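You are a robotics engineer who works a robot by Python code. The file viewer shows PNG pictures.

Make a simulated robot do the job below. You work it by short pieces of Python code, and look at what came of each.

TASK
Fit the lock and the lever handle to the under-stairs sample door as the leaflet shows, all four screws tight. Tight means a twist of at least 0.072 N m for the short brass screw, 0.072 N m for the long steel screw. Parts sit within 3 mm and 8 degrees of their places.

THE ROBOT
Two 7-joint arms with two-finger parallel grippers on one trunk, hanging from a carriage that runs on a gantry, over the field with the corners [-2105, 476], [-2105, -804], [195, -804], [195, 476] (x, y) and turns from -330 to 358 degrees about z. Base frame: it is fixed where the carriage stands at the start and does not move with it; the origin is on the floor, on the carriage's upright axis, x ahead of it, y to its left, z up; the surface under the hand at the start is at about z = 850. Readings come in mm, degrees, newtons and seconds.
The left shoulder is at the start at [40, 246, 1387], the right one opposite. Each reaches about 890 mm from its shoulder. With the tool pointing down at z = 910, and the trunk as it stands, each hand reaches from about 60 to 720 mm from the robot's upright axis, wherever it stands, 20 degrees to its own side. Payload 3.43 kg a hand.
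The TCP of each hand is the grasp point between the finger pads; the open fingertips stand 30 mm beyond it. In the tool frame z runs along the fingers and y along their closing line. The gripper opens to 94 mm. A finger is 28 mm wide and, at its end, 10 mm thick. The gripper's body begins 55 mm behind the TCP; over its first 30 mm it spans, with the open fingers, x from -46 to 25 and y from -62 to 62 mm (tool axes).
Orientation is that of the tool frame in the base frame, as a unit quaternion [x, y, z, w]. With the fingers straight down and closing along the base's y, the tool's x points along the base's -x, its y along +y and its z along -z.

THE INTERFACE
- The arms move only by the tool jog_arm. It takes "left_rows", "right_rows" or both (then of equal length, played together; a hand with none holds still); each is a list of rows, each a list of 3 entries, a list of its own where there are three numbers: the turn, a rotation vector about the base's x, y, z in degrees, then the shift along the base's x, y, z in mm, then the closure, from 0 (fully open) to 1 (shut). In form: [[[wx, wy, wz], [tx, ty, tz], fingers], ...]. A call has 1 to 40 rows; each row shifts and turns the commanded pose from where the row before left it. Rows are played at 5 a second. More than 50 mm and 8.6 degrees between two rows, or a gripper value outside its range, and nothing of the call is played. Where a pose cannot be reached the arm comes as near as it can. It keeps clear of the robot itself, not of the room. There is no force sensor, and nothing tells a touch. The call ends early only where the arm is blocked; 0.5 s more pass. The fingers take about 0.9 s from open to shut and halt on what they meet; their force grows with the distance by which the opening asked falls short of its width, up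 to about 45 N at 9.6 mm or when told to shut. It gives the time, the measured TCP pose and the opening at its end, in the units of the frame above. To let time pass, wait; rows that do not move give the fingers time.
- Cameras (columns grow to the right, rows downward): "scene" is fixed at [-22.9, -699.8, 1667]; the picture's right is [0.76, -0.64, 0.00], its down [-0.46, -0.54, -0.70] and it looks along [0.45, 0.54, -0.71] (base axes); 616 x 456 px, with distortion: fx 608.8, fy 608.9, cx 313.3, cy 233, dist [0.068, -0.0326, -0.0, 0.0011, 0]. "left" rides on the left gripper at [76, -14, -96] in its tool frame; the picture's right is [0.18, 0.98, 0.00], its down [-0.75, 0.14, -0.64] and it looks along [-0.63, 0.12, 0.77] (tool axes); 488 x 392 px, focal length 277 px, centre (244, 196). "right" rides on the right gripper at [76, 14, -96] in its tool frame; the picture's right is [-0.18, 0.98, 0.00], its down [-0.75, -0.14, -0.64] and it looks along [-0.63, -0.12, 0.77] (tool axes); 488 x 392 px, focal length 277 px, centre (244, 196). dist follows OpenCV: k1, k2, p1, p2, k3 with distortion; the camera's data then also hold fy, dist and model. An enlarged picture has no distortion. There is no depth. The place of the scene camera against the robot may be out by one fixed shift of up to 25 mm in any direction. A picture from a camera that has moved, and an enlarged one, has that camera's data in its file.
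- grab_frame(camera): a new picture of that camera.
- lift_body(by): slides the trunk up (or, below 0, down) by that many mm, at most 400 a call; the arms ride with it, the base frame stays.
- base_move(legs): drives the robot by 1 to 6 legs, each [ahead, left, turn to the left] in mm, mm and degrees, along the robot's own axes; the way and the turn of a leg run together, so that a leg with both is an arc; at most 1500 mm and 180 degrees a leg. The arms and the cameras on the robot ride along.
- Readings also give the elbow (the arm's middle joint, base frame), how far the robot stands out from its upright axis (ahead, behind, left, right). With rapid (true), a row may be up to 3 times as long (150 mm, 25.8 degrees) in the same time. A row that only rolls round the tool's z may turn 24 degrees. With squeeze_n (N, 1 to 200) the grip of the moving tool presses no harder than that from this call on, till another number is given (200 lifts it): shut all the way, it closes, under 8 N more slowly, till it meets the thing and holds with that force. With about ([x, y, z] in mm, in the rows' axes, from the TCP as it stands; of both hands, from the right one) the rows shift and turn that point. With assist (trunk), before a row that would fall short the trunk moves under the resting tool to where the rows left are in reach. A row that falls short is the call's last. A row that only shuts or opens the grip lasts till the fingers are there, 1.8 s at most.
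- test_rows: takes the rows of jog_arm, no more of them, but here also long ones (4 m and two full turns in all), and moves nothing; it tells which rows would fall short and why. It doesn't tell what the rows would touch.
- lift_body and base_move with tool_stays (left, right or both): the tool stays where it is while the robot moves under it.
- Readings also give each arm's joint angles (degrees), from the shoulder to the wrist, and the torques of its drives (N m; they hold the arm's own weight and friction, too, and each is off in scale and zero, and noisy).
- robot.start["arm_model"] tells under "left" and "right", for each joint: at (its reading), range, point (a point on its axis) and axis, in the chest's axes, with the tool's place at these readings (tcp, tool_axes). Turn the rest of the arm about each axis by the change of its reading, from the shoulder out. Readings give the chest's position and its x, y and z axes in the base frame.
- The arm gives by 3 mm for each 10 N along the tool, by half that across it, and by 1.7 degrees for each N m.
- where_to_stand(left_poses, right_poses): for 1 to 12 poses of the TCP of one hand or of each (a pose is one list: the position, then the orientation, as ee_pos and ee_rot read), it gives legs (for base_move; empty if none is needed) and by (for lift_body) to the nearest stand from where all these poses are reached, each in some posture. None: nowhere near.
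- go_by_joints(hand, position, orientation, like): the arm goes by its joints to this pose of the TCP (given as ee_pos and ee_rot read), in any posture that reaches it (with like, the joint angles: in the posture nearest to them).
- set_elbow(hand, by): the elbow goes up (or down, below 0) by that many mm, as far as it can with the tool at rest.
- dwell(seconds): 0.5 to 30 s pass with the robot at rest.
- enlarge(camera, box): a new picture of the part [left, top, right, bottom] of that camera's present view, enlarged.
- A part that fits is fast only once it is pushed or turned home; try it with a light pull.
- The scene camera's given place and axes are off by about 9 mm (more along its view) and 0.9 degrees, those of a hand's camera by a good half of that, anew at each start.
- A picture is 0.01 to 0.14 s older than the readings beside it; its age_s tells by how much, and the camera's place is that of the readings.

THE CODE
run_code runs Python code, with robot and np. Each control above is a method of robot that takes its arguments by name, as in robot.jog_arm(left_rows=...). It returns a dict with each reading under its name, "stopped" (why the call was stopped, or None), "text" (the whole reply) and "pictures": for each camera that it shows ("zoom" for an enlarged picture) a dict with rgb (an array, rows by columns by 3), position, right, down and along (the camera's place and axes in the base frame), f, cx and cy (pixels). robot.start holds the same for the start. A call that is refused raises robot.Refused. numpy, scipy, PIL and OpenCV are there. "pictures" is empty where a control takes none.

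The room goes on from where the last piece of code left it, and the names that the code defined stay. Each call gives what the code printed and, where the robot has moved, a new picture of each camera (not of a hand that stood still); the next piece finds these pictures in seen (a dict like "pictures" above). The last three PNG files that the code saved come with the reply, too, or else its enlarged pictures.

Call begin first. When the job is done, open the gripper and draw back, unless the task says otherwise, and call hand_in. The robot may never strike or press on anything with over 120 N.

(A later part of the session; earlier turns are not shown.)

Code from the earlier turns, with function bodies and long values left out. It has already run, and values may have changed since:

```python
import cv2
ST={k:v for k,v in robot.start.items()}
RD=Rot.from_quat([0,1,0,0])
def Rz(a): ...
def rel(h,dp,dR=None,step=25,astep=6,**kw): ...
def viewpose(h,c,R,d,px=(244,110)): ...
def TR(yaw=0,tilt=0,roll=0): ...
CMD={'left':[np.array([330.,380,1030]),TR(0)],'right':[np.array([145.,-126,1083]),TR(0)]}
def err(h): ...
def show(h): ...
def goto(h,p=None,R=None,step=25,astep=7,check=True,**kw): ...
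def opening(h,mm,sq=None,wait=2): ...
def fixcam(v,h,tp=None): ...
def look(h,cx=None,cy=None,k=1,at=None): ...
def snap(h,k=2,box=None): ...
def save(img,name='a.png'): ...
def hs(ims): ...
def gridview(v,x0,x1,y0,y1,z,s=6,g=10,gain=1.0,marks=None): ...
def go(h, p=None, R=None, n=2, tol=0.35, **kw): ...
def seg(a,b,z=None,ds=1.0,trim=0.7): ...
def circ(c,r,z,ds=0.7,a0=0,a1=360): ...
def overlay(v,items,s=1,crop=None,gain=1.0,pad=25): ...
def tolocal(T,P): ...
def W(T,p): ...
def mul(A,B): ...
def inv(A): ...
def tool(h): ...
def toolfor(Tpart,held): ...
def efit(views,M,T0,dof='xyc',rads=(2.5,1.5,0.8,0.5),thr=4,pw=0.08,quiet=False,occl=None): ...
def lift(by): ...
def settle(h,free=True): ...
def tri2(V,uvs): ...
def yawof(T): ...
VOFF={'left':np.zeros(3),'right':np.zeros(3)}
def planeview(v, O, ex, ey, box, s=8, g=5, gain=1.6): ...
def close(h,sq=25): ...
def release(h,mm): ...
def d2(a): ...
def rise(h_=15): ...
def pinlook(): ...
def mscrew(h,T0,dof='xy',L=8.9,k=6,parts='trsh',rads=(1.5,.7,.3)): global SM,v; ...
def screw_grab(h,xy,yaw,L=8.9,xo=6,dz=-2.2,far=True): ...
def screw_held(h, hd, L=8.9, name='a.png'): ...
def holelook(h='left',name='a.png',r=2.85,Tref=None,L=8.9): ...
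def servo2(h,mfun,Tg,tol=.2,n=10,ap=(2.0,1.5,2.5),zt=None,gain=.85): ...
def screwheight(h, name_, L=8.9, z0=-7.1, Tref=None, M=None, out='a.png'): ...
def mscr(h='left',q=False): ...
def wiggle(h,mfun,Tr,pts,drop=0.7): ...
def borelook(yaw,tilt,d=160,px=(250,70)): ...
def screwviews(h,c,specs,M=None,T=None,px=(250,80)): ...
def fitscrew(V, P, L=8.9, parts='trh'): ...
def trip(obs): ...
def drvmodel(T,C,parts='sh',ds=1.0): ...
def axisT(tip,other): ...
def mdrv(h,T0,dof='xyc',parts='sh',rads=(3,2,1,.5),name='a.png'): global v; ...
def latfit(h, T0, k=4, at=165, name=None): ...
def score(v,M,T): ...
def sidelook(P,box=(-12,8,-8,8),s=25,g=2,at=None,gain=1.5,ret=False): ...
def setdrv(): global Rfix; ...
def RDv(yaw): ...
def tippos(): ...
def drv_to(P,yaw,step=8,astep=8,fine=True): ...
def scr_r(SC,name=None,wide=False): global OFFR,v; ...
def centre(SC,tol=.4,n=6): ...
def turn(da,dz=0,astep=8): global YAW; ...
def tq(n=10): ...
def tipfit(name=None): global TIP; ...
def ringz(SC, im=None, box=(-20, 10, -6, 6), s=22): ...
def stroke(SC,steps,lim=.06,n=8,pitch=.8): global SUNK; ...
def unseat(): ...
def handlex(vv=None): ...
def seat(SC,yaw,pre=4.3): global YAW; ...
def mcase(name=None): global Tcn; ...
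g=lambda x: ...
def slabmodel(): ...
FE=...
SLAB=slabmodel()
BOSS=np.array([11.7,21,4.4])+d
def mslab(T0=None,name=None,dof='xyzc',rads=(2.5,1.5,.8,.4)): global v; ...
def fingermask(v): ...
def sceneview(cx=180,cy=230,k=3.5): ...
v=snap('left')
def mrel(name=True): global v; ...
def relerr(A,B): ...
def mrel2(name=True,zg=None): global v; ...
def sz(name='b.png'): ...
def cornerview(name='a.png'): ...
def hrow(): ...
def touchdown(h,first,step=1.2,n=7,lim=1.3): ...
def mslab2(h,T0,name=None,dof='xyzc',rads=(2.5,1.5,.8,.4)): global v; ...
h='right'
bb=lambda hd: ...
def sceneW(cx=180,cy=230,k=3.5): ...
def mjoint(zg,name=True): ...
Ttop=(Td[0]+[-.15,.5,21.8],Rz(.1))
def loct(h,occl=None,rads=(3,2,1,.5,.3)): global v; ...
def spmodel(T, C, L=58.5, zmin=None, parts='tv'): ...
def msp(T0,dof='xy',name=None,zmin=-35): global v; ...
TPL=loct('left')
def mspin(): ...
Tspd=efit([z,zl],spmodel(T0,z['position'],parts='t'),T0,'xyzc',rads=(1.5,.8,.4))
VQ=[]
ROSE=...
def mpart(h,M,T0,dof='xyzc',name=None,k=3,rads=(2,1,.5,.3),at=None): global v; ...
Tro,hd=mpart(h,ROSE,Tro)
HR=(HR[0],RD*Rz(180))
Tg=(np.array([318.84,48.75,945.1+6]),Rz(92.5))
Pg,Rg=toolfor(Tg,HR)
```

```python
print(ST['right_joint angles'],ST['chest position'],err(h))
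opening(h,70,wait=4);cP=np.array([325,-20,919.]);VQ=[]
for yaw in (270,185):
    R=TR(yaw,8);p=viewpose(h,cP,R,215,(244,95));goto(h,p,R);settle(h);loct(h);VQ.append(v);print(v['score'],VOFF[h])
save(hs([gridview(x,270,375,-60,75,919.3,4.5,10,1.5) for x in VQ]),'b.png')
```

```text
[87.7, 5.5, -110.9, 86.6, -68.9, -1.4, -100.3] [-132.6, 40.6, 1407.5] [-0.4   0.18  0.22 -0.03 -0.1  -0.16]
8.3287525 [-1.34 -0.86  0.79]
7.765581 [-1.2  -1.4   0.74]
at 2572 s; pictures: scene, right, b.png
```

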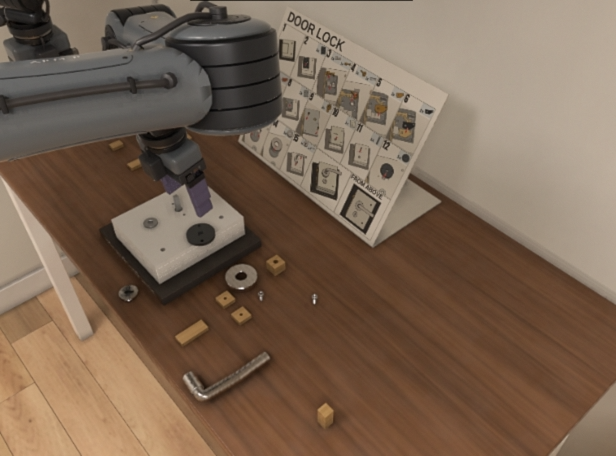

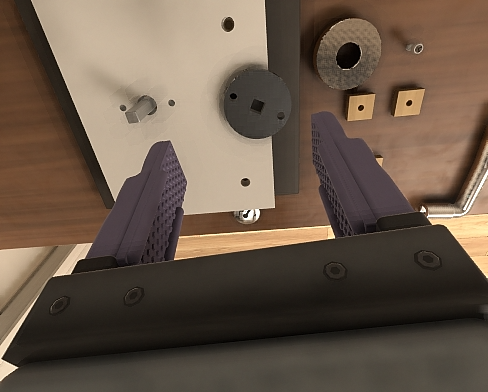

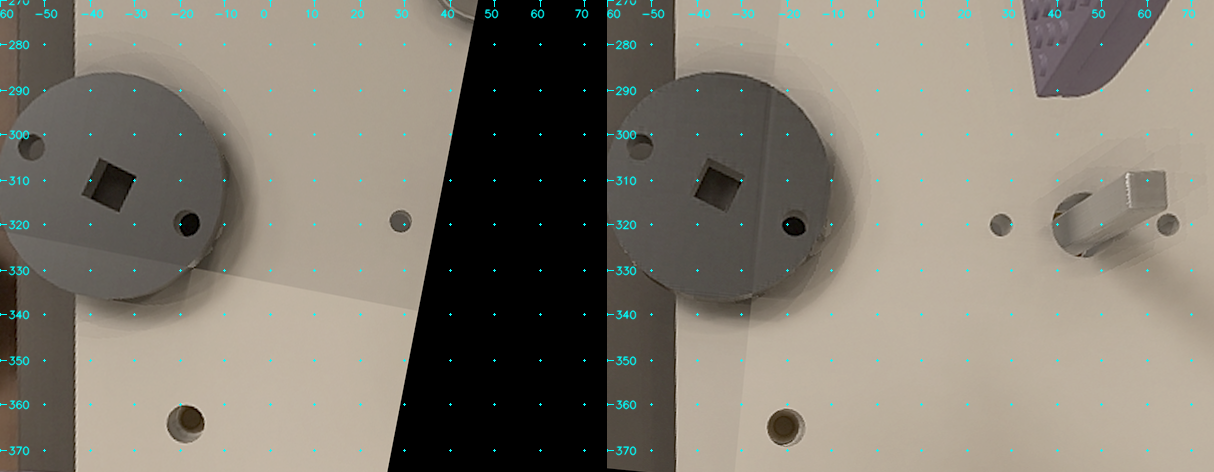

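```python
Tro=efit(VQ,ROSE,(np.array([311.2,-35.7,919.3]),Rz(63.8)),'xyzc',rads=(2,1,.5,.3))
Rs=TR(yawof(Tro)+180);opening(h,60,wait=3);Tro=(Tro[0]-VOFF[h],Tro[1])
goto(h,Tro[0]+[0,0,75],Rs);go(h,Tro[0]+[0,0,30.3+5],Rs,step=10);settle(h)
Tro,hd=mpart(h,ROSE,Tro)
for i in range(5):
    if abs(hd[0][1])<.4 and abs(hd[0][0])<.8: break
    rel(h,CMD[h][1].apply([hd[0][0]*.7,(hd[0][1])*.7,0]));settle(h);Tro,hd=mpart(h,ROSE,Tro)
lift(-7);Tro,hd=mpart(h,ROSE,Tro);lift(-(hd[0][2]-24.5));Tro,hd=mpart(h,ROSE,Tro)
close(h,12);close(h,45);Tro,hd=mpart(h,ROSE,Tro)
lift(3);lift(3);T,HR=mpart(h,ROSE,mul(tool(h),hd),dof='xyzabc',name='a.png')
```

```text
fit [311.4  -35.44 920.5 ] rot [ 0.    0.   63.94] n 589 / 662 in0.2: 0.91
in tool [ 1.16  0.38 33.61] rot [ -0.06   0.04 179.82] open 59.3 sc 6.6
in tool [ 0.05 -0.14 33.71] rot [ -0.1    0.09 179.85] open 59.3 sc 6.8
in tool [-0.3  -0.53 27.57] rot [ -0.1    0.09 179.85] open 59.3 sc 6.9
in tool [-0.38 -0.55 23.95] rot [ -0.1    0.09 179.82] open 59.3 sc 7.1
closed right 49.2
closed right 48.6
in tool [-0.19 -0.01 23.62] rot [ -0.15   0.12 179.87] open 48.6 sc 7.4
in tool [-0.2  -0.01 23.62] rot [ -0.26   0.12 179.84] open 48.6 sc 6.5
at 2585 s; pictures: scene, right, left, a.png
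```

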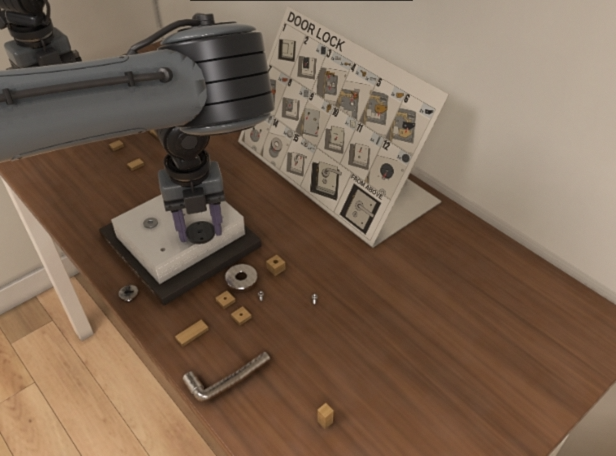

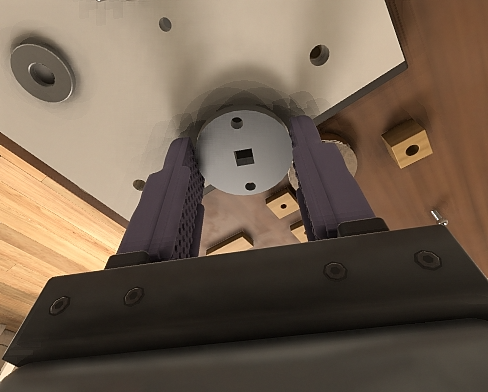

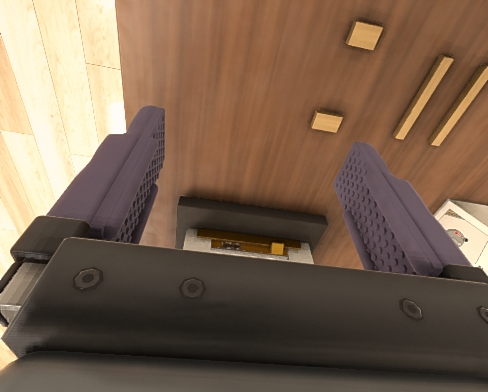

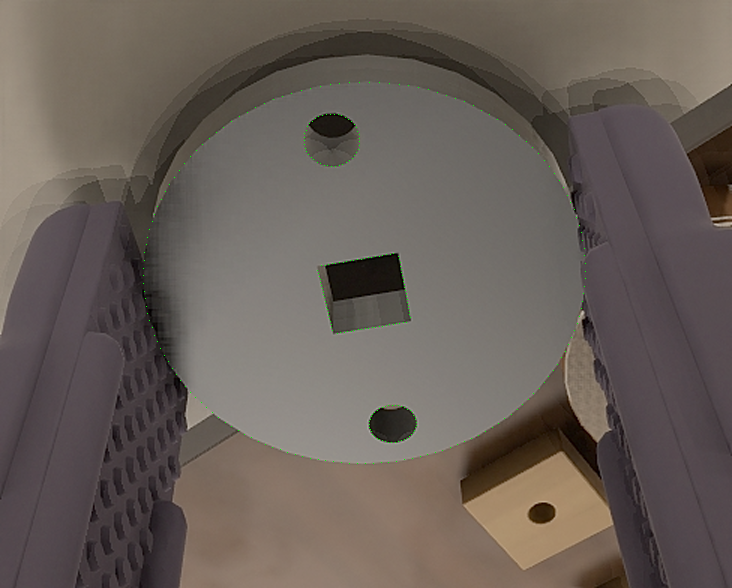

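```python
HR=(HR[0],RD*Rz(179.85));TH=7.0;Tg=(np.array([318.84,48.75,945.1+TH]),Rz(92.5));Pg,Rg=toolfor(Tg,HR);Pg=Pg-VOFF[h]
goto(h,[Pg[0],8,CMD[h][0][2]],Rg,step=6,astep=3);rel(h,[0,0,Pg[2]+5-CMD[h][0][2]],step=7);goto(h,Pg+[0,0,5],Rg,step=7);go(h,Pg+[0,0,3],Rg);settle(h);show(h)
def occl_disc(getT,r,dz=(0,-7)):
    def f(vv,P):
        T=getT();C=tolocal(T,vv['position']);Q=T[1].inv().apply(P-T[0]);o=np.zeros(len(P),bool)
        for zz in dz:
            s=(zz-C[2])/(Q[:,2]-C[2]);X=C+s[:,None]*(Q-C);o|=np.hypot(X[:,0],X[:,1])<r
        return o
    return f
def mrose(name=None):
    tp=loct(h,occl=occl_disc(lambda:mul(tool(h),HR),27),rads=(2.5,1.5,.8,.4));T=efit(v,ROSE,mul(tp,HR),'xyzc',rads=(1,.5),quiet=True)
    print('rose',T[0]-Tg[0],'yaw %.1f'%yawof(T),'sc %.1f'%v['score'],'in hand',tolocal(tp,T[0]))
    if name:
        z=look(h,k=4,at=T[0]);fixcam(z,h,tp);save(overlay(z,[(ROSE,T),(spmodel(Tspd,z['position'],parts='t'),Tspd),(SLAB,Ttop)],1.7,gain=1.5),name)
    return T
Tr=mrose('a.png');save(overlay(v,[(SLAB,Ttop)])[:540],'b.png')
```

```text
right cmd [320.16  50.13 978.05] err [ 0.24 -0.43  0.05 -0.12 -0.13 -0.17] open 48.6 q [  90    3 -118   85  -62    2 -100]
rose [ 0.08 -0.91  2.51] yaw 92.3 sc 5.4 in hand [-0.15 -0.02 23.56]
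at 2593 s; pictures: scene, right, a.png, b.png
```

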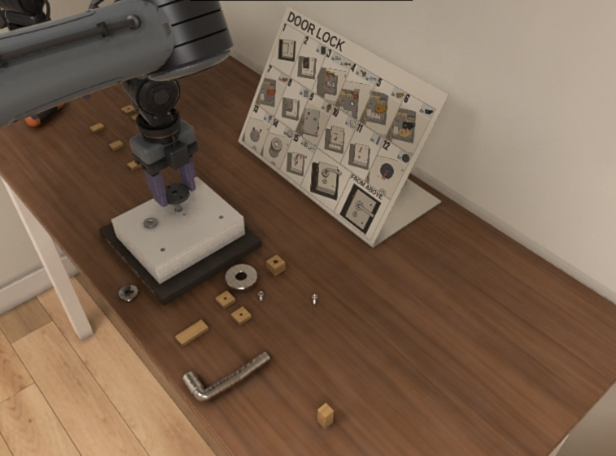

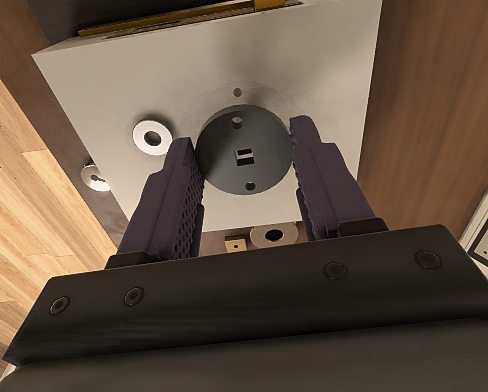

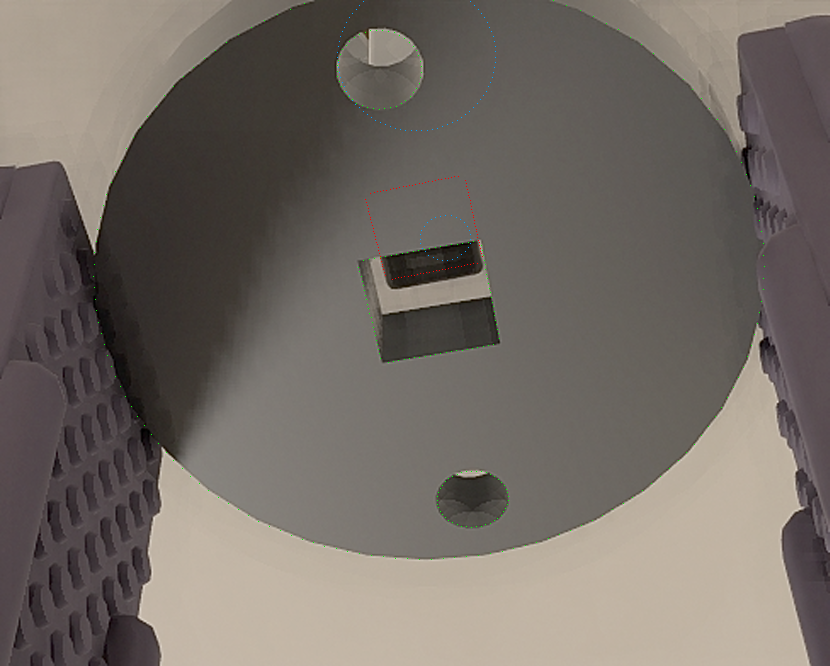

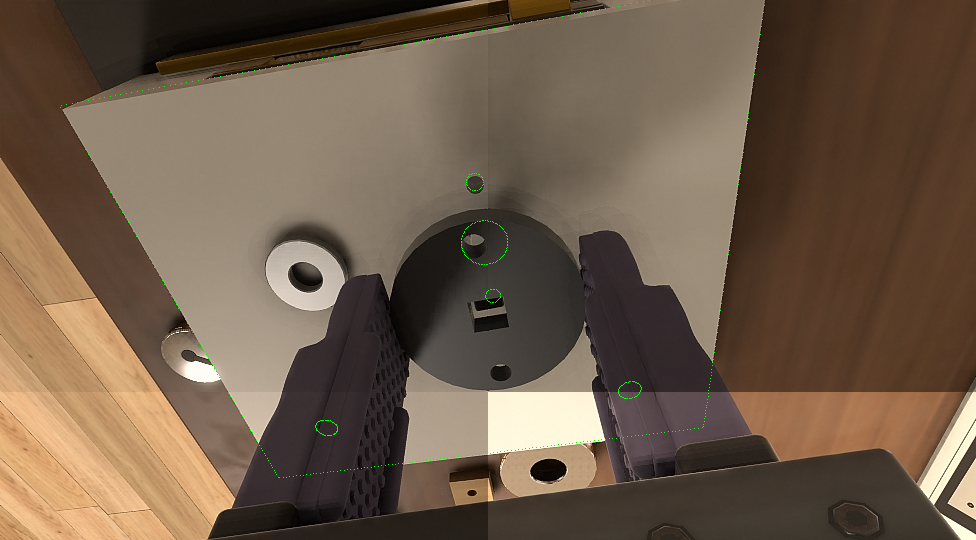

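```python
ZOFF=0.75
def mrs(name='a.png'):
    tp=(CMD[h][0]+[-1.3,-1.1,ZOFF],CMD[h][1]);T0=mul(tp,HR);z=look(h,k=6,at=mul(tool(h),HR)[0]);fixcam(z,h,tp)
    T=efit(z,ROSE,T0,'xy',rads=(1,.5),quiet=True);a=3.95
    M=np.vstack([seg((-a,-a),(a,-a),0,.1,.8),seg((-a,-a),(-a,-a+2.2),0,.08,.6),seg((a,-a),(a,-a+2.2),0,.08,.6)]);bb=None
    for dx in (-.6,0,.6):
        for dy in (-1.4,-.7,0,.7):
            Ti=efit(z,M,(np.array([T[0][0]+dx,T[0][1]+dy,945.1]),Tspd[1]),'xy',rads=(.5,.3),quiet=True);s=score(z,M,Ti)
            if bb is None or s>bb[0]: bb=(s,Ti)
    e=T[0]-bb[1][0]-[0,0,TH];print('rose-spindle',e,'sc %.1f'%bb[0]);save(overlay(z,[(M,bb[1]),(ROSE,T)],2,gain=1.5,crop=0,pad=130),name);return e
lift(-2);e=mrs()
```

```text
rose-spindle [-0.1   0.64  1.08] sc 9.4
at 2593 s; pictures: scene, a.png
```

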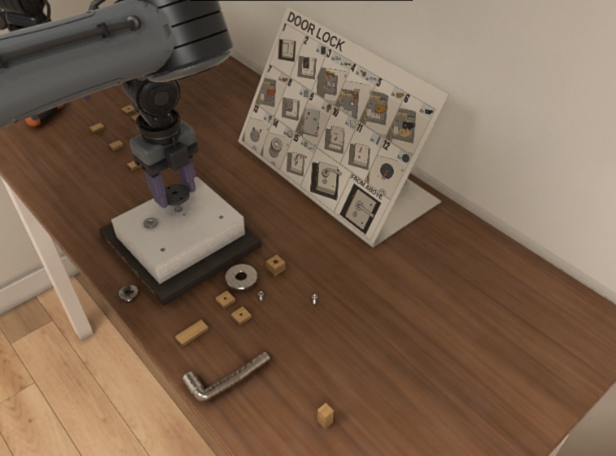

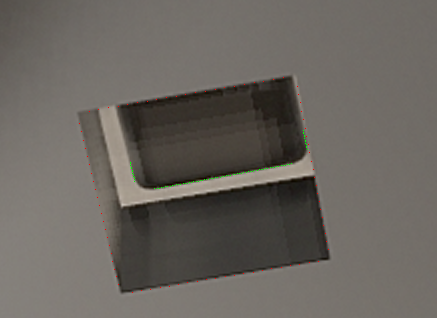

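```python
for i in range(5):
    if np.abs(e[:2]).max()<.3: break
    rel(h,[-e[0]*.7,-e[1]*.7,0],free=False);settle(h,False);e=mrs()
ims=[]
for d in (2,2,3):
    lift(-d);z=look(h,k=6,at=mul(tool(h),HR)[0]);ims.append((255*(z['rgb'][90:300,130:360]/255.)**(1/1.5)).astype(np.uint8));print(err(h)[:3])
    if err(h)[2]>2: break
save(cv2.resize(hs(ims),None,fx=1.6,fy=1.6),'b.png')
```

```text
rose-spindle [ 0.68 -0.4   1.08] sc 8.3
rose-spindle [0.75 1.39 1.08] sc 8.2
rose-spindle [-0.25  1.35  1.08] sc 7.9
rose-spindle [-0.05 -0.74  1.08] sc 8.1
rose-spindle [-0.05 -0.76  1.08] sc 7.9
[ 0.36 -0.16  0.55]
[-0.04 -1.86 -0.85]
[ 1.06 -0.46  0.95]
at 2598 s; pictures: scene, right, left, a.png, b.png
```

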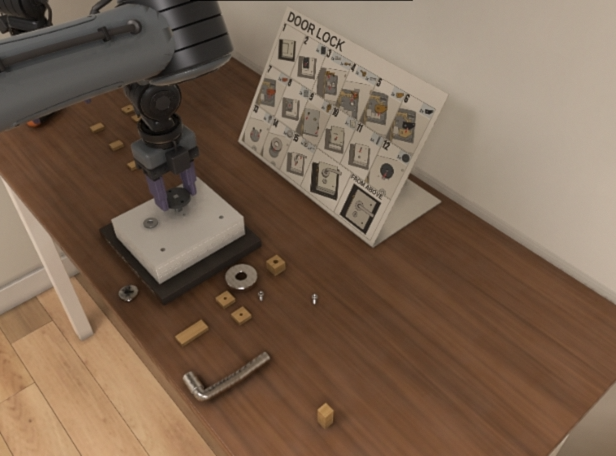

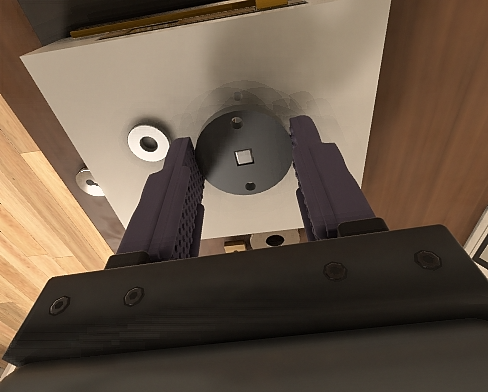

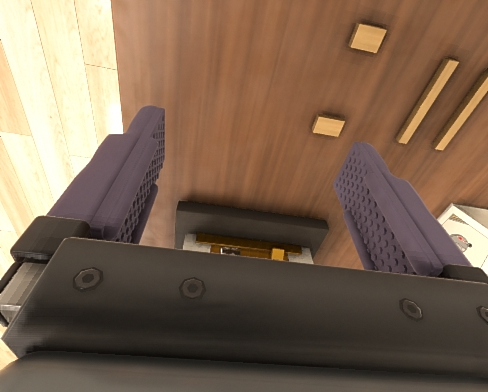

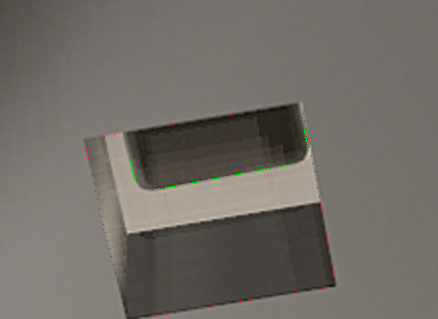

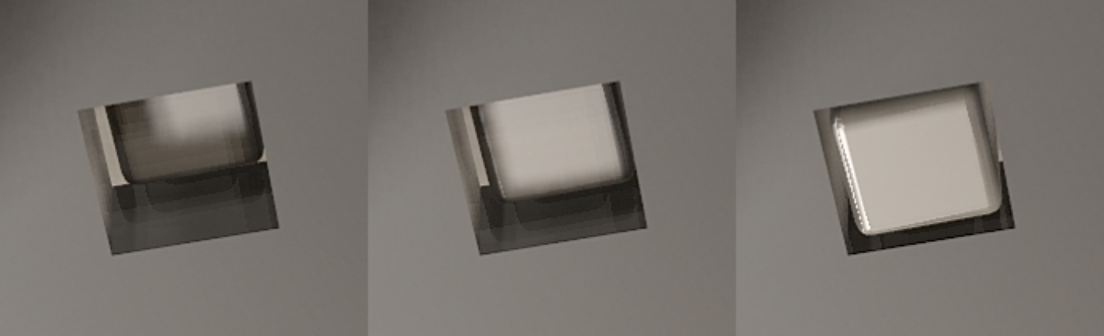

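```python
for d in (5,8,8):
    lift(-d);print(err(h)[:3])
rel(h,[0,0,0],Rz(-2.2),free=False);settle(h,False)
TOPM=np.vstack([seg((-35.6,76),(-35.6,-72),0,1.5),seg((-35.6,-72),(145.3,-72),0,1.5),seg((145.3,-72),(145.3,76),0,1.5),seg((-35.6,76.85),(145.3,76.85),0,4)]+[circ(FE[k][0],FE[k][1],0,.4) for k in ('d1','d2')]+[circ(BOSS,12.2,BOSS[2],.5),circ(BOSS,5.2,BOSS[2],.4)])
def loct2(h,occl=None):
    global v
    v=snap(h);best=None
    for st in [VOFF[h],np.array([-1.3,-1.1,.75]),np.zeros(3)]+[VOFF[h]+d for d in ([0,1,0],[0,-1,0],[1,0,0],[-1,0,0])]:
        T=efit(v,TOPM,(Ttop[0]-st,Ttop[1]),'xyzc',rads=(1.5,.8,.4),occl=occl,quiet=True,pw=.04);s=score(v,TOPM,T)
        if best is None or s>best[0]+.05: best=(s,T)
    tp=mul(Ttop,mul(inv(best[1]),v['tool']));VOFF[h]=tp[0]-v['tool'][0];fixcam(v,h,tp);v['score']=best[0];return tp
Tg=(W(Ttop,[68.87,21.45,TH]),Rz(90.1))
def mrose(name=None):
    tp=loct2(h,occl=occl_disc(lambda:mul(tool(h),HR),27));T=efit(v,ROSE,mul(tp,HR),'xyzc',rads=(1,.5),quiet=True,occl=lambda vv,P:np.linalg.norm((P-mul(tp,HR)[0])[:,:2],axis=1)<8)
    print('rose',T[0]-Tg[0],'yaw %.1f'%yawof(T),'sc %.1f'%v['score'],'in hand',tolocal(tp,T[0]),VOFF[h])
    if name: save(overlay(v,[(TOPM,Ttop),(ROSE,T)])[:540],name)
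    return T
Tr=mrose('a.png')
```

```text
[ 0.16 -0.76  1.15]
[0.86 0.44 0.75]
[-0.34 -0.06  1.15]
rose [ 0.1  -0.46  4.03] yaw 90.6 sc 7.6 in hand [-0.18  0.02 23.61] [-0.7  -0.55 -0.12]
at 2602 s; pictures: scene, right, left, a.png
```

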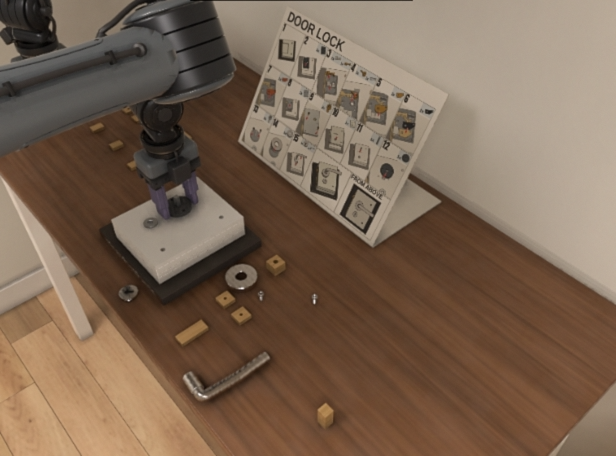

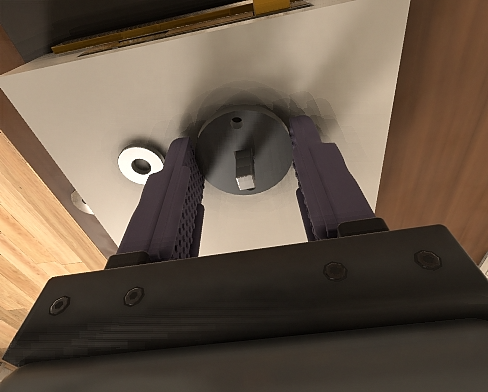

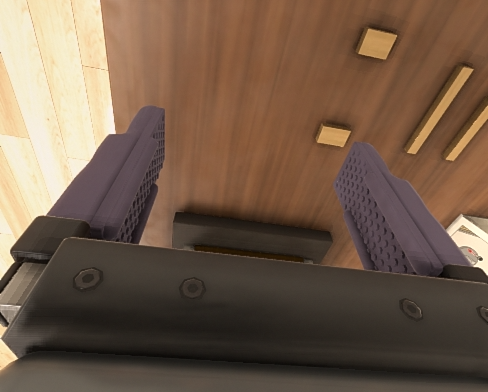

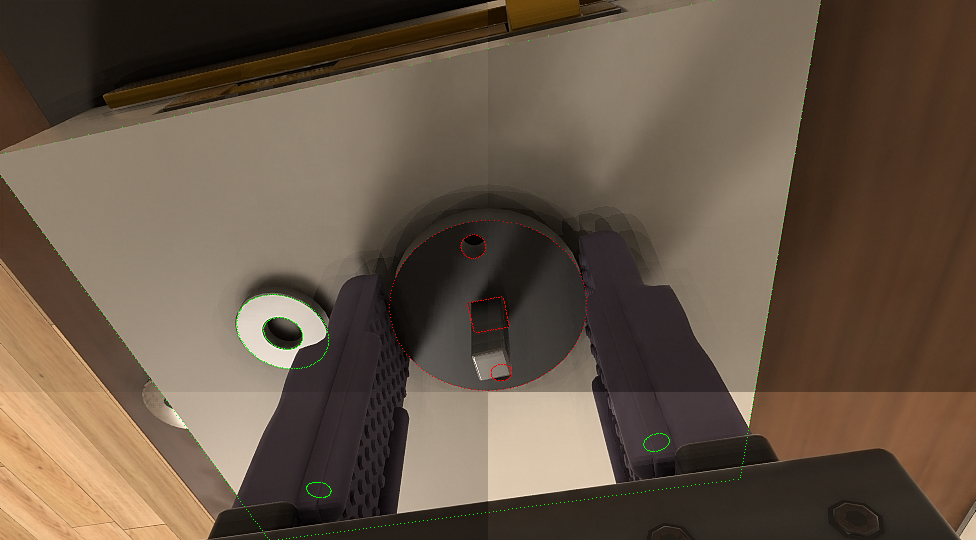

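```python
lift(-2.5);Tr=mrose()
for i in range(5):
    e=Tr[0]-Tg[0];ey=yawof(Tr)-90.1
    if np.abs(e[:2]).max()<.3 and abs(ey)<.6: break
    rel(h,[-e[0]*.6,-e[1]*.6,0],Rz(-ey*.7),free=False);settle(h,False);Tr=mrose()
lift(-(Tr[0][2]-Tg[0][2])-.3);Tr=mrose();lift(-.8) if False else None
close(h,4);release(h,60);rise(15);lift(25)
Ph=Tg[0];VH=[];ims=[]
for yaw,tl in ((200,26),(165,24)):
    R=TR(yaw,tl);p=viewpose(h,Ph,R,215,(244,100))
    try: goto(h,p,R)
    except RuntimeError as e: print(e);continue
    settle(h);tp=loct2(h);z=look(h,k=3.5,at=Ph);fixcam(z,h,tp);VH.append(z);print(z['position']-Ph,VOFF[h],v['score'])
    T=efit(z,ROSE,Tg,'xyzc',rads=(1.5,.8,.4),quiet=True,occl=lambda vv,P:np.linalg.norm((P-Tg[0])[:,:2],axis=1)<8);print(T[0]-Tg[0],yawof(T))
    for yy in (29.2,67.2):
        zz=look(h,k=6,at=[318.7,yy,917]);fixcam(zz,h,tp);ims.append(gridview(zz,313.7,323.7,yy-5,yy+5,913.3,28,1,2.2))
save(hs(ims),'a.png');print(W(Ttop,[*FE['s1'][0],0]),W(Ttop,[*FE['s2'][0],0]))
```

```text
rose [ 0.22 -0.54  1.22] yaw 90.5 sc 7.5 in hand [-0.25 -0.   23.7 ] [-0.55 -0.57 -0.33]
rose [ 0.15 -0.56  1.02] yaw 90.6 sc 7.5 in hand [-0.26  0.03 23.74] [-0.52 -0.89 -0.5 ]
rose [0.55 0.34 0.91] yaw 89.9 sc 7.5 in hand [-0.24 -0.01 23.72] [ 0.01 -0.35 -0.62]
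rose [ 0.09 -0.21  1.08] yaw 89.9 sc 7.6 in hand [-0.26 -0.01 23.73] [-0.12 -0.68 -0.44]
rose [-0.08 -0.17  0.29] yaw 90.0 sc 7.4 in hand [-0.29 -0.   23.76] [-0.3  -0.62  0.18]
closed right 49.1
[-19.16 -20.08 211.93] [-1.74 -1.03 -0.94] 7.065464
[-0.2  -0.41 -0.13] 90.11660116437308
[-20.47  -9.49 212.79] [-0.88 -0.74  1.06] 6.7690783
[ 0.07 -0.25  0.38] 90.08795481744087
[318.71  29.23 913.3 ] [318.66  67.32 913.3 ]
at 2616 s; pictures: scene, right, left, a.png
```

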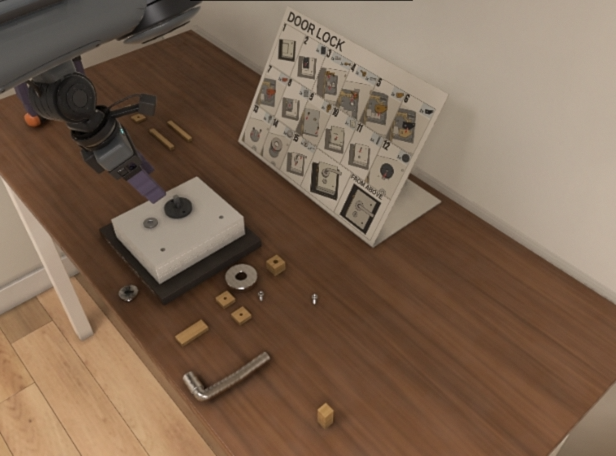

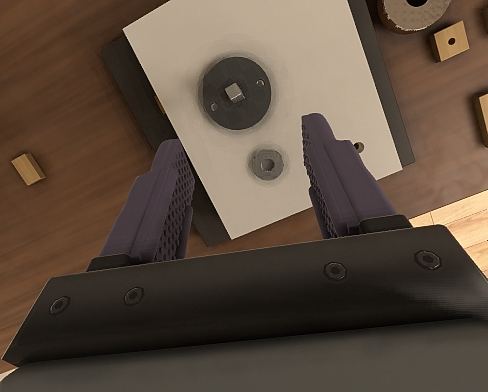

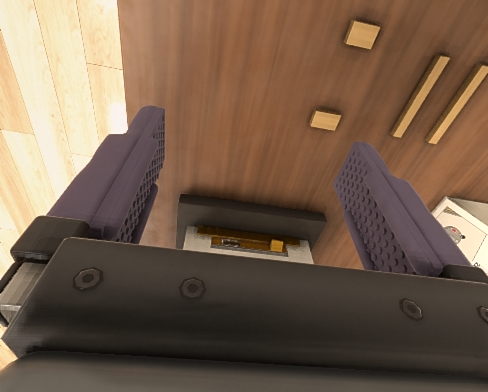

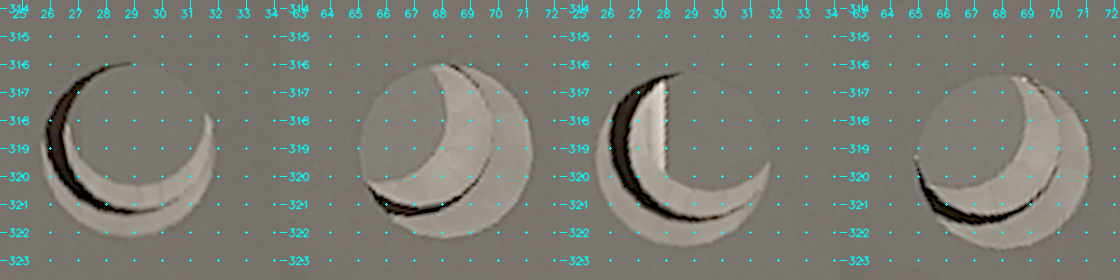

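```python
Tro=(Tg[0]+[0,-.28,0],Tg[1])
goto(h,[300,-20,1040],TR(200));opening(h,40,wait=3)
SA=np.array([397.1,-239,858.]);SB=np.array([332.4,-171.5,858.]);VA=[]
for yaw,tl,d,px in ((245,0,175,(244,90)),(155,0,175,(244,90)),(200,-25,190,(244,170))):
    R=TR(yaw,tl);p=viewpose(h,SA,R,d,px);print(p);goto(h,p+[0,0,25],R);goto(h,p,R,step=10);settle(h);VA.append(look(h,k=6,at=SA))
z=VA[2];d=z['position']-SA;print(d);d[2]=0;d/=np.linalg.norm(d)
save(hs([(255*(x['rgb'][60:330,130:360]/255.)**(1/1.4)).astype(np.uint8) for x in VA]+[planeview(z,np.array([*SA[:2],850.5]),[0,0,-1],np.cross([0,0,1],d),(-20,4,-8,8),s=22,g=2,gain=1.5)]),'a.png')
```

```text
[ 385.96 -257.32  926.33]
[ 378.78 -227.86  926.33]
[ 447.54 -228.11  899.71]
Traceback (most recent call last):
  File "code248", line 5, in <module>
    R=TR(yaw,tl);p=viewpose(h,SA,R,d,px);print(p);goto(h,p+[0,0,25],R);goto(h,p,R,step=10);settle(h);VA.append(look(h,k=6,at=SA))
                                                  ~~~~^^^^^^^^^^^^^^^^
  File "code21", line 29, in goto
    if 'every row' not in tx: raise RuntimeError('not moved: '+tx)
                              ^^^^^^^^^^^^^^^^^^^^^^^^^^^^^^^^^^^^
RuntimeError: not moved: right hand would fall short: row 5, 6 (row 5: joint 3 at its end (1 is at the shoulder); short by 5.0 mm and 3.0 degrees; another posture of the arm reaches the last pose; with assist the robot looks for a place from which the rows are in reach)
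at 2630 s; pictures: scene, right, 6897_zoom.png, 6903_zoom.png
```

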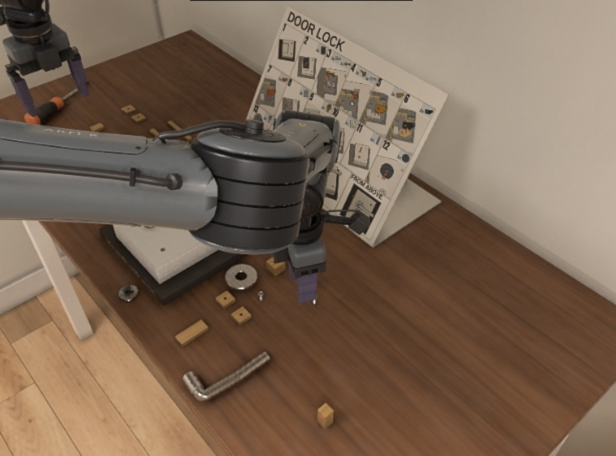

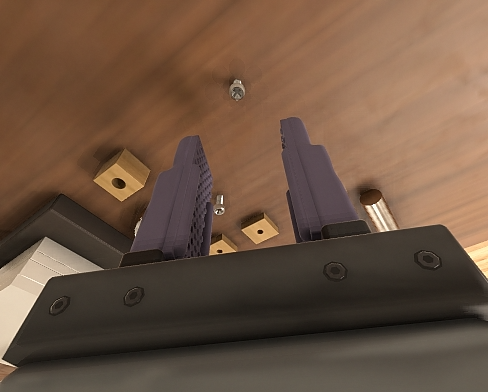

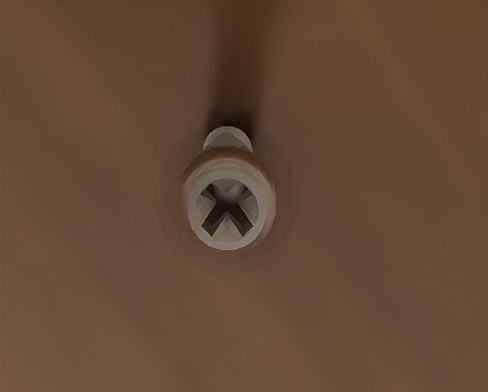

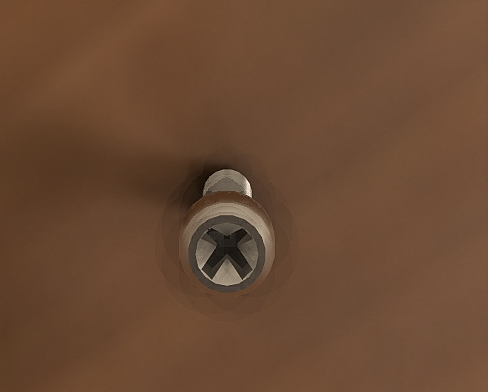

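```python
R=TR(155);p=viewpose(h,SA,R,200,(244,215));print(p);opening(h,60,wait=2)
goto(h,[p[0],p[1],926],R,step=15);goto(h,p,R,step=8);settle(h);z=look(h,k=6,at=SA);VA.append(z)
uv=[(229,214),(227,254)];print(tri2(VA[:2],uv))
d=z['position']-SA;print(d);d[2]=0;d/=np.linalg.norm(d)
save(hs([z['rgb'],planeview(z,np.array([*SA[:2],850.5]),[0,0,-1],np.cross([0,0,1],d),(-26,6,-9,9),s=22,g=2,gain=1.5)]),'a.png')
```

```text
[ 445.19 -275.42  905.22]
[ 396.83 -236.67  868.89    0.23]
[112.85 -78.88 145.05]
at 2634 s; pictures: scene, right, a.png
```

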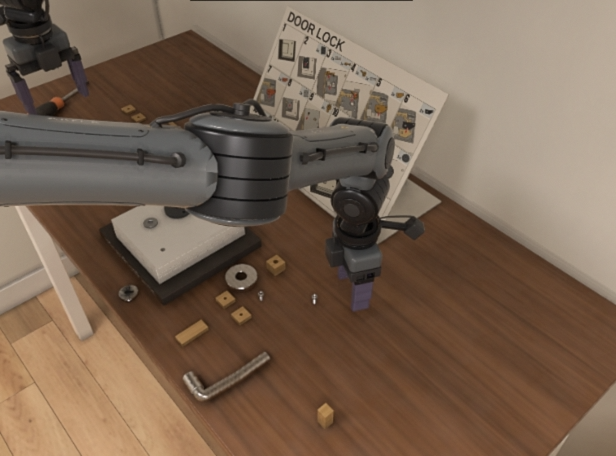

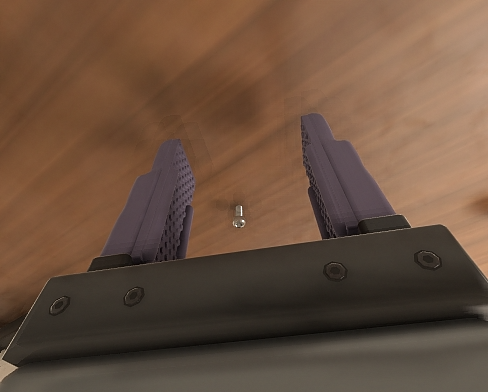

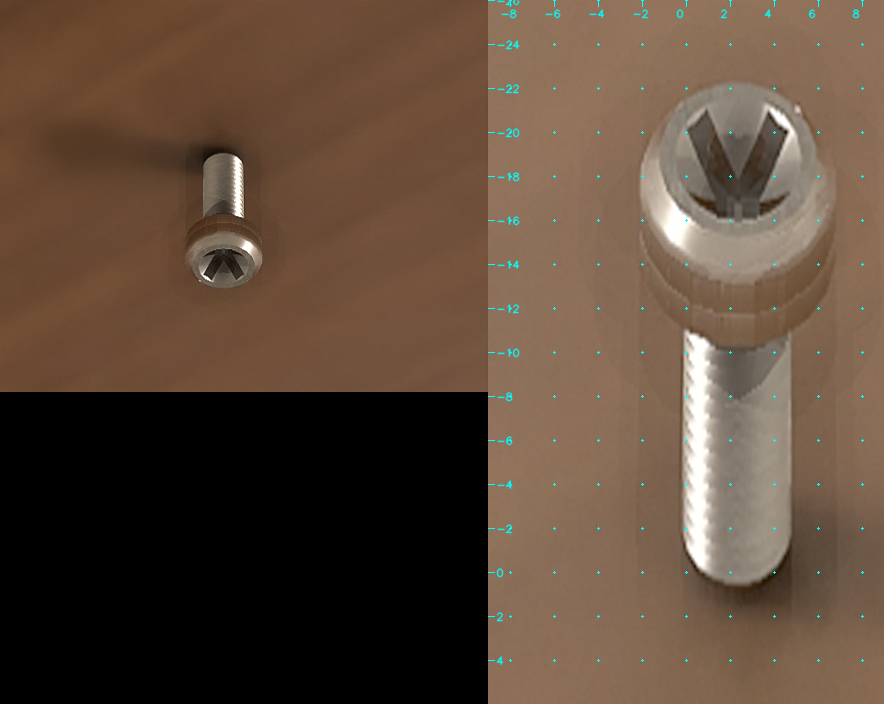

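```python
LS=12.7;rel(h,[0,0,40],step=15)
Ts,hd=screw_grab(h,(396.8,-236.7),245,L=LS,xo=7,dz=-5.0)
save(overlay(v,[(SM,Ts)],1.5,gain=1.4),'a.png')
```

```text
off (tool) [-0.33  0.22 11.04]
screw in tool [ 6.57 -0.03 37.  ]
at 2648 s; pictures: scene, right, left, a.png
```

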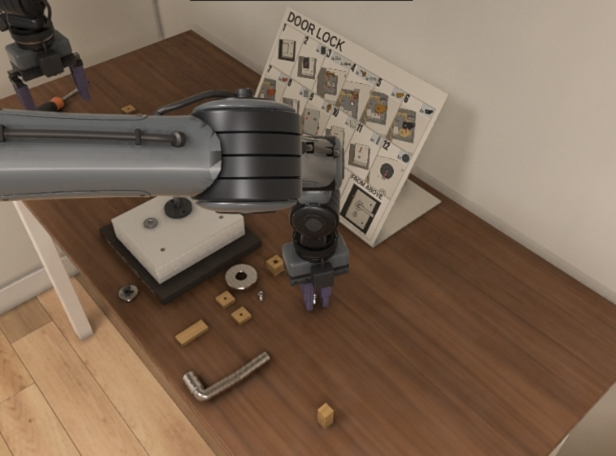

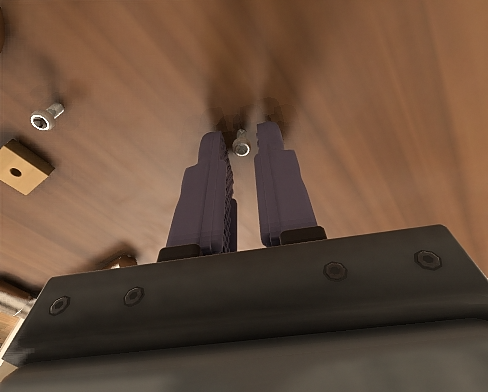

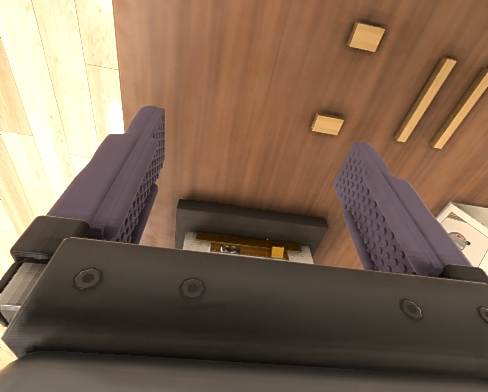

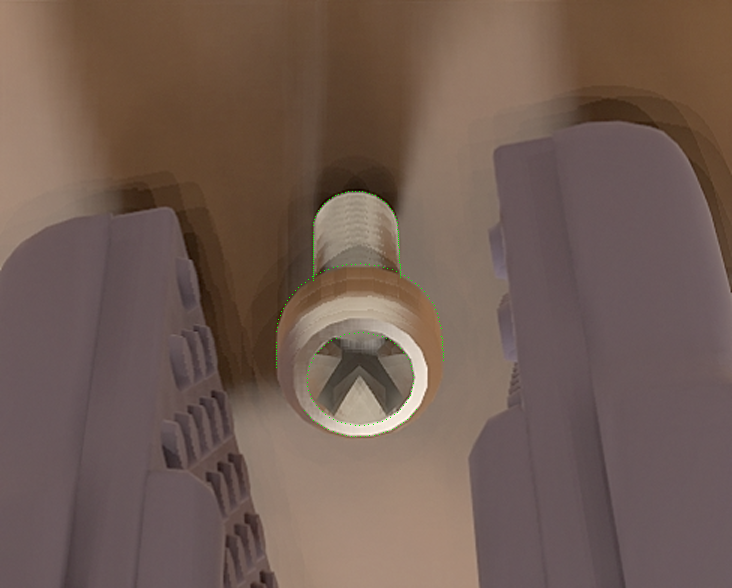

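```python
close(h,5);close(h,22);HELD=screw_held(h,hd,L=LS,name=None)
rise(15);settle(h);HELD=screw_held(h,HELD,L=LS,name='a.png')
```

```text
closed right 8.0
closed right 8.0
head [ 6.64 -0.12 37.  ] tip [ 6.6  -0.14 37.  ] lean deg [-0.16 -0.1 ] open 8.0
head [ 6.6  -0.14 37.  ] tip [ 6.58 -0.13 37.  ] lean deg [-0.1   0.06] open 8.0
at 2653 s; pictures: scene, right, left, a.png
```

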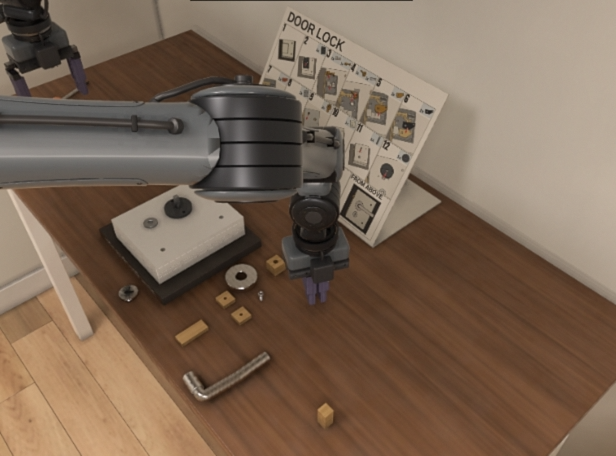

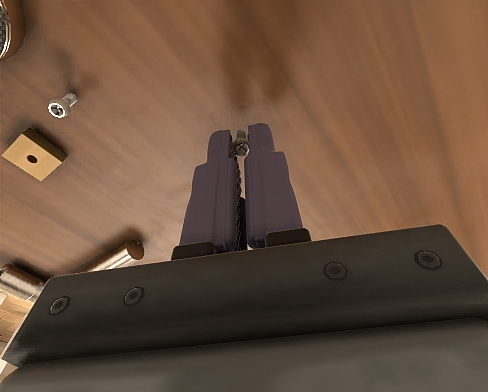

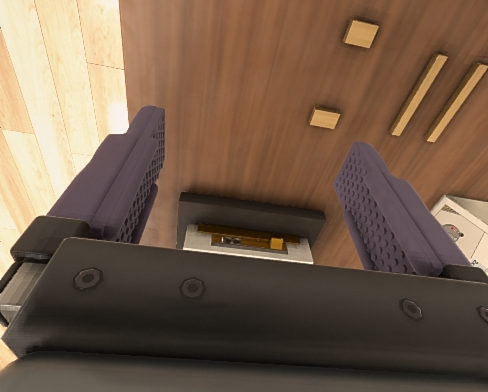

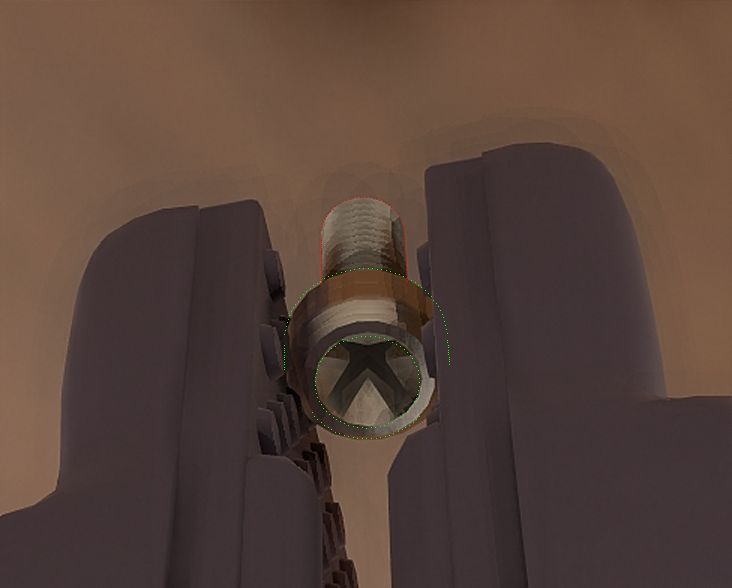

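```python
HELD=(np.array([6.15,-.15,37.8]),HELD[1])
S1=W(Ttop,[*FE['s1'][0],TH])+[0,-.14,0];S2=W(Ttop,[*FE['s2'][0],TH])+[0,-.14,0]
def screw_over(S,yaw):
    R=TR(yaw);p=S-R.apply(HELD[0])+[.7,.7,0]
    goto(h,[CMD[h][0][0],CMD[h][0][1],p[2]+35],step=12);goto(h,p+[0,0,35],R,step=12,astep=4);go(h,p+[0,0,5],R,step=7);settle(h);show(h)
def observer(S,az,d=265,px=(244,185)):
    global TPL
    Rl=TR(az-180,-30);pl=viewpose('left',S+[0,0,8],Rl,d,px);o=np.array([*d2(az),0]);print(pl)
    goto('left',pl+o*50+[0,0,40],Rl,step=20);goto('left',pl,Rl,step=10);settle('left');TPL=loct2('left');print(v['score'],VOFF['left'])
screw_over(S1,245);observer(S1,55)
save(sidelook(S1,(-22,6,-12,12),s=22),'a.png');save(overlay(v,[(TOPM,Ttop),(ROSE,Tro)])[:540],'b.png')
```

```text
right cmd [317.29  24.61 963.17] err [ 0.61  0.79  0.13 -0.   -0.   -0.  ] open 8.0 q [  83    8 -115   84  -64   -4  -78]
[380.25 144.11 984.53]
7.1465206 [-0.21 -0.82 -1.32]
at 2667 s; pictures: scene, right, left, a.png, b.png
```

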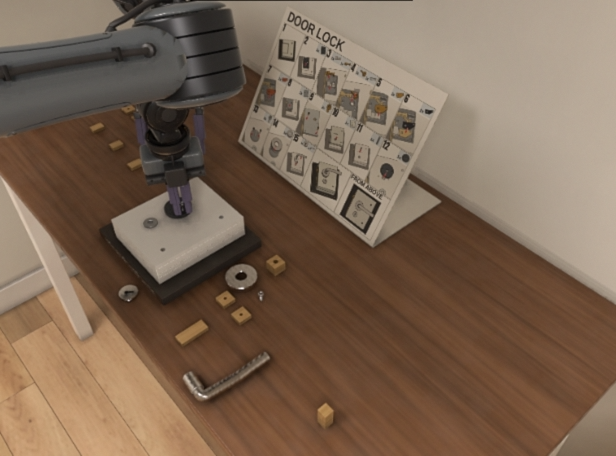

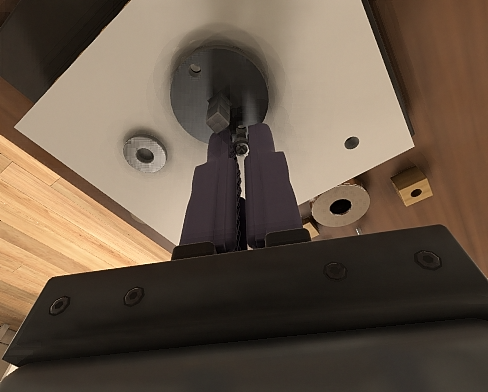

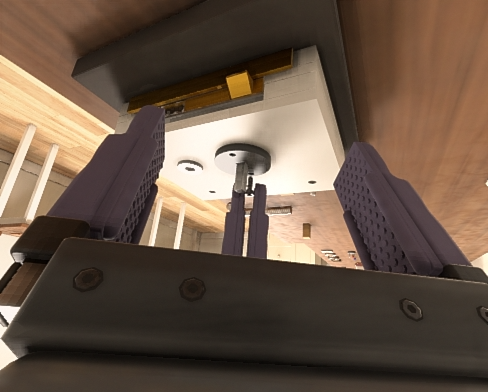

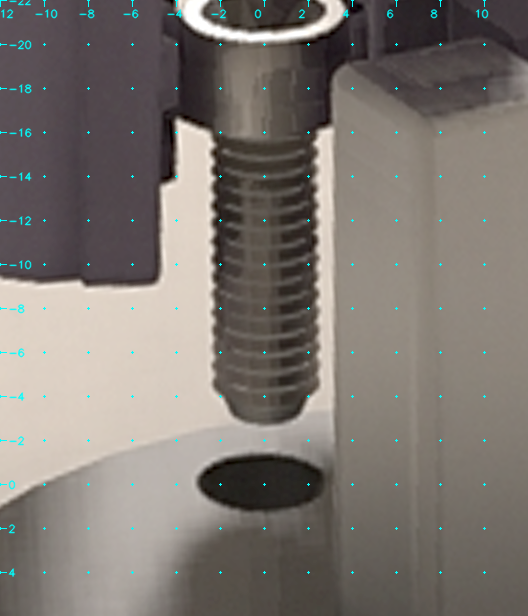

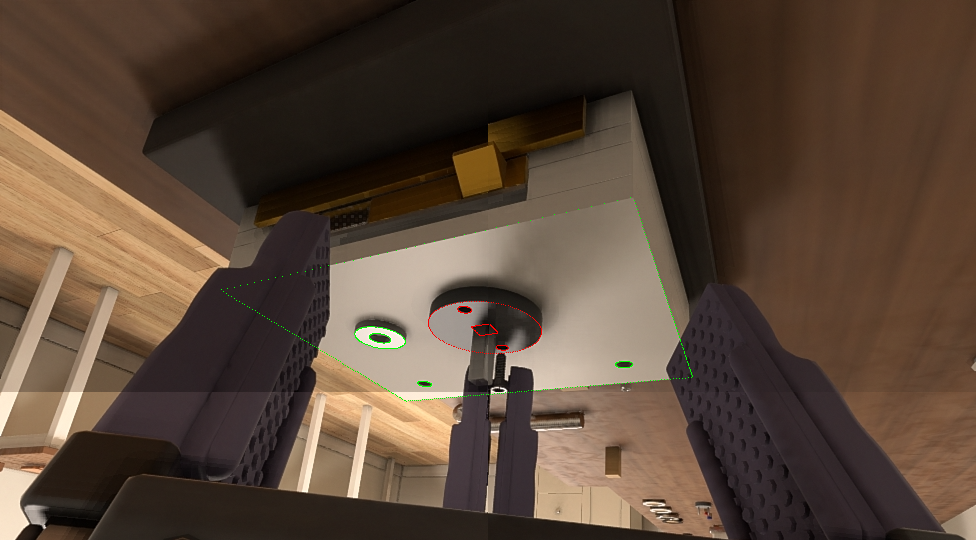

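```python
def mtip(S):
    tp=loct2(h);P=W(tp,HELD[0]);print('tip',CMD[h][1].inv().apply(P-S)*[1,1,-1],'sc %.1f'%v['score']);return (P,Ttop[1])
def side(S,box=(-20,5,-8,8)):
    global TPL
    TPL=loct2('left');return sidelook(S,box,s=20)
Tr=mtip(S1)
if np.abs((Tr[0]-S1)[:2]).max()>.5: Tr=servo2(h,lambda:mtip(S1),(S1,Ttop[1]),tol=.4,n=5,ap=(1.2,1,1.5))
ims=[side(S1)]
lift(-(Tr[0][2]-S1[2])-1.0);Tr=mtip(S1);ims.append(side(S1));save(hs(ims),'a.png')
```

```text
tip [ 0.2  -0.39  4.61] sc 6.7
tip [ 0.21 -0.26 -0.85] sc 6.7
at 2668 s; pictures: scene, right, left, a.png
```

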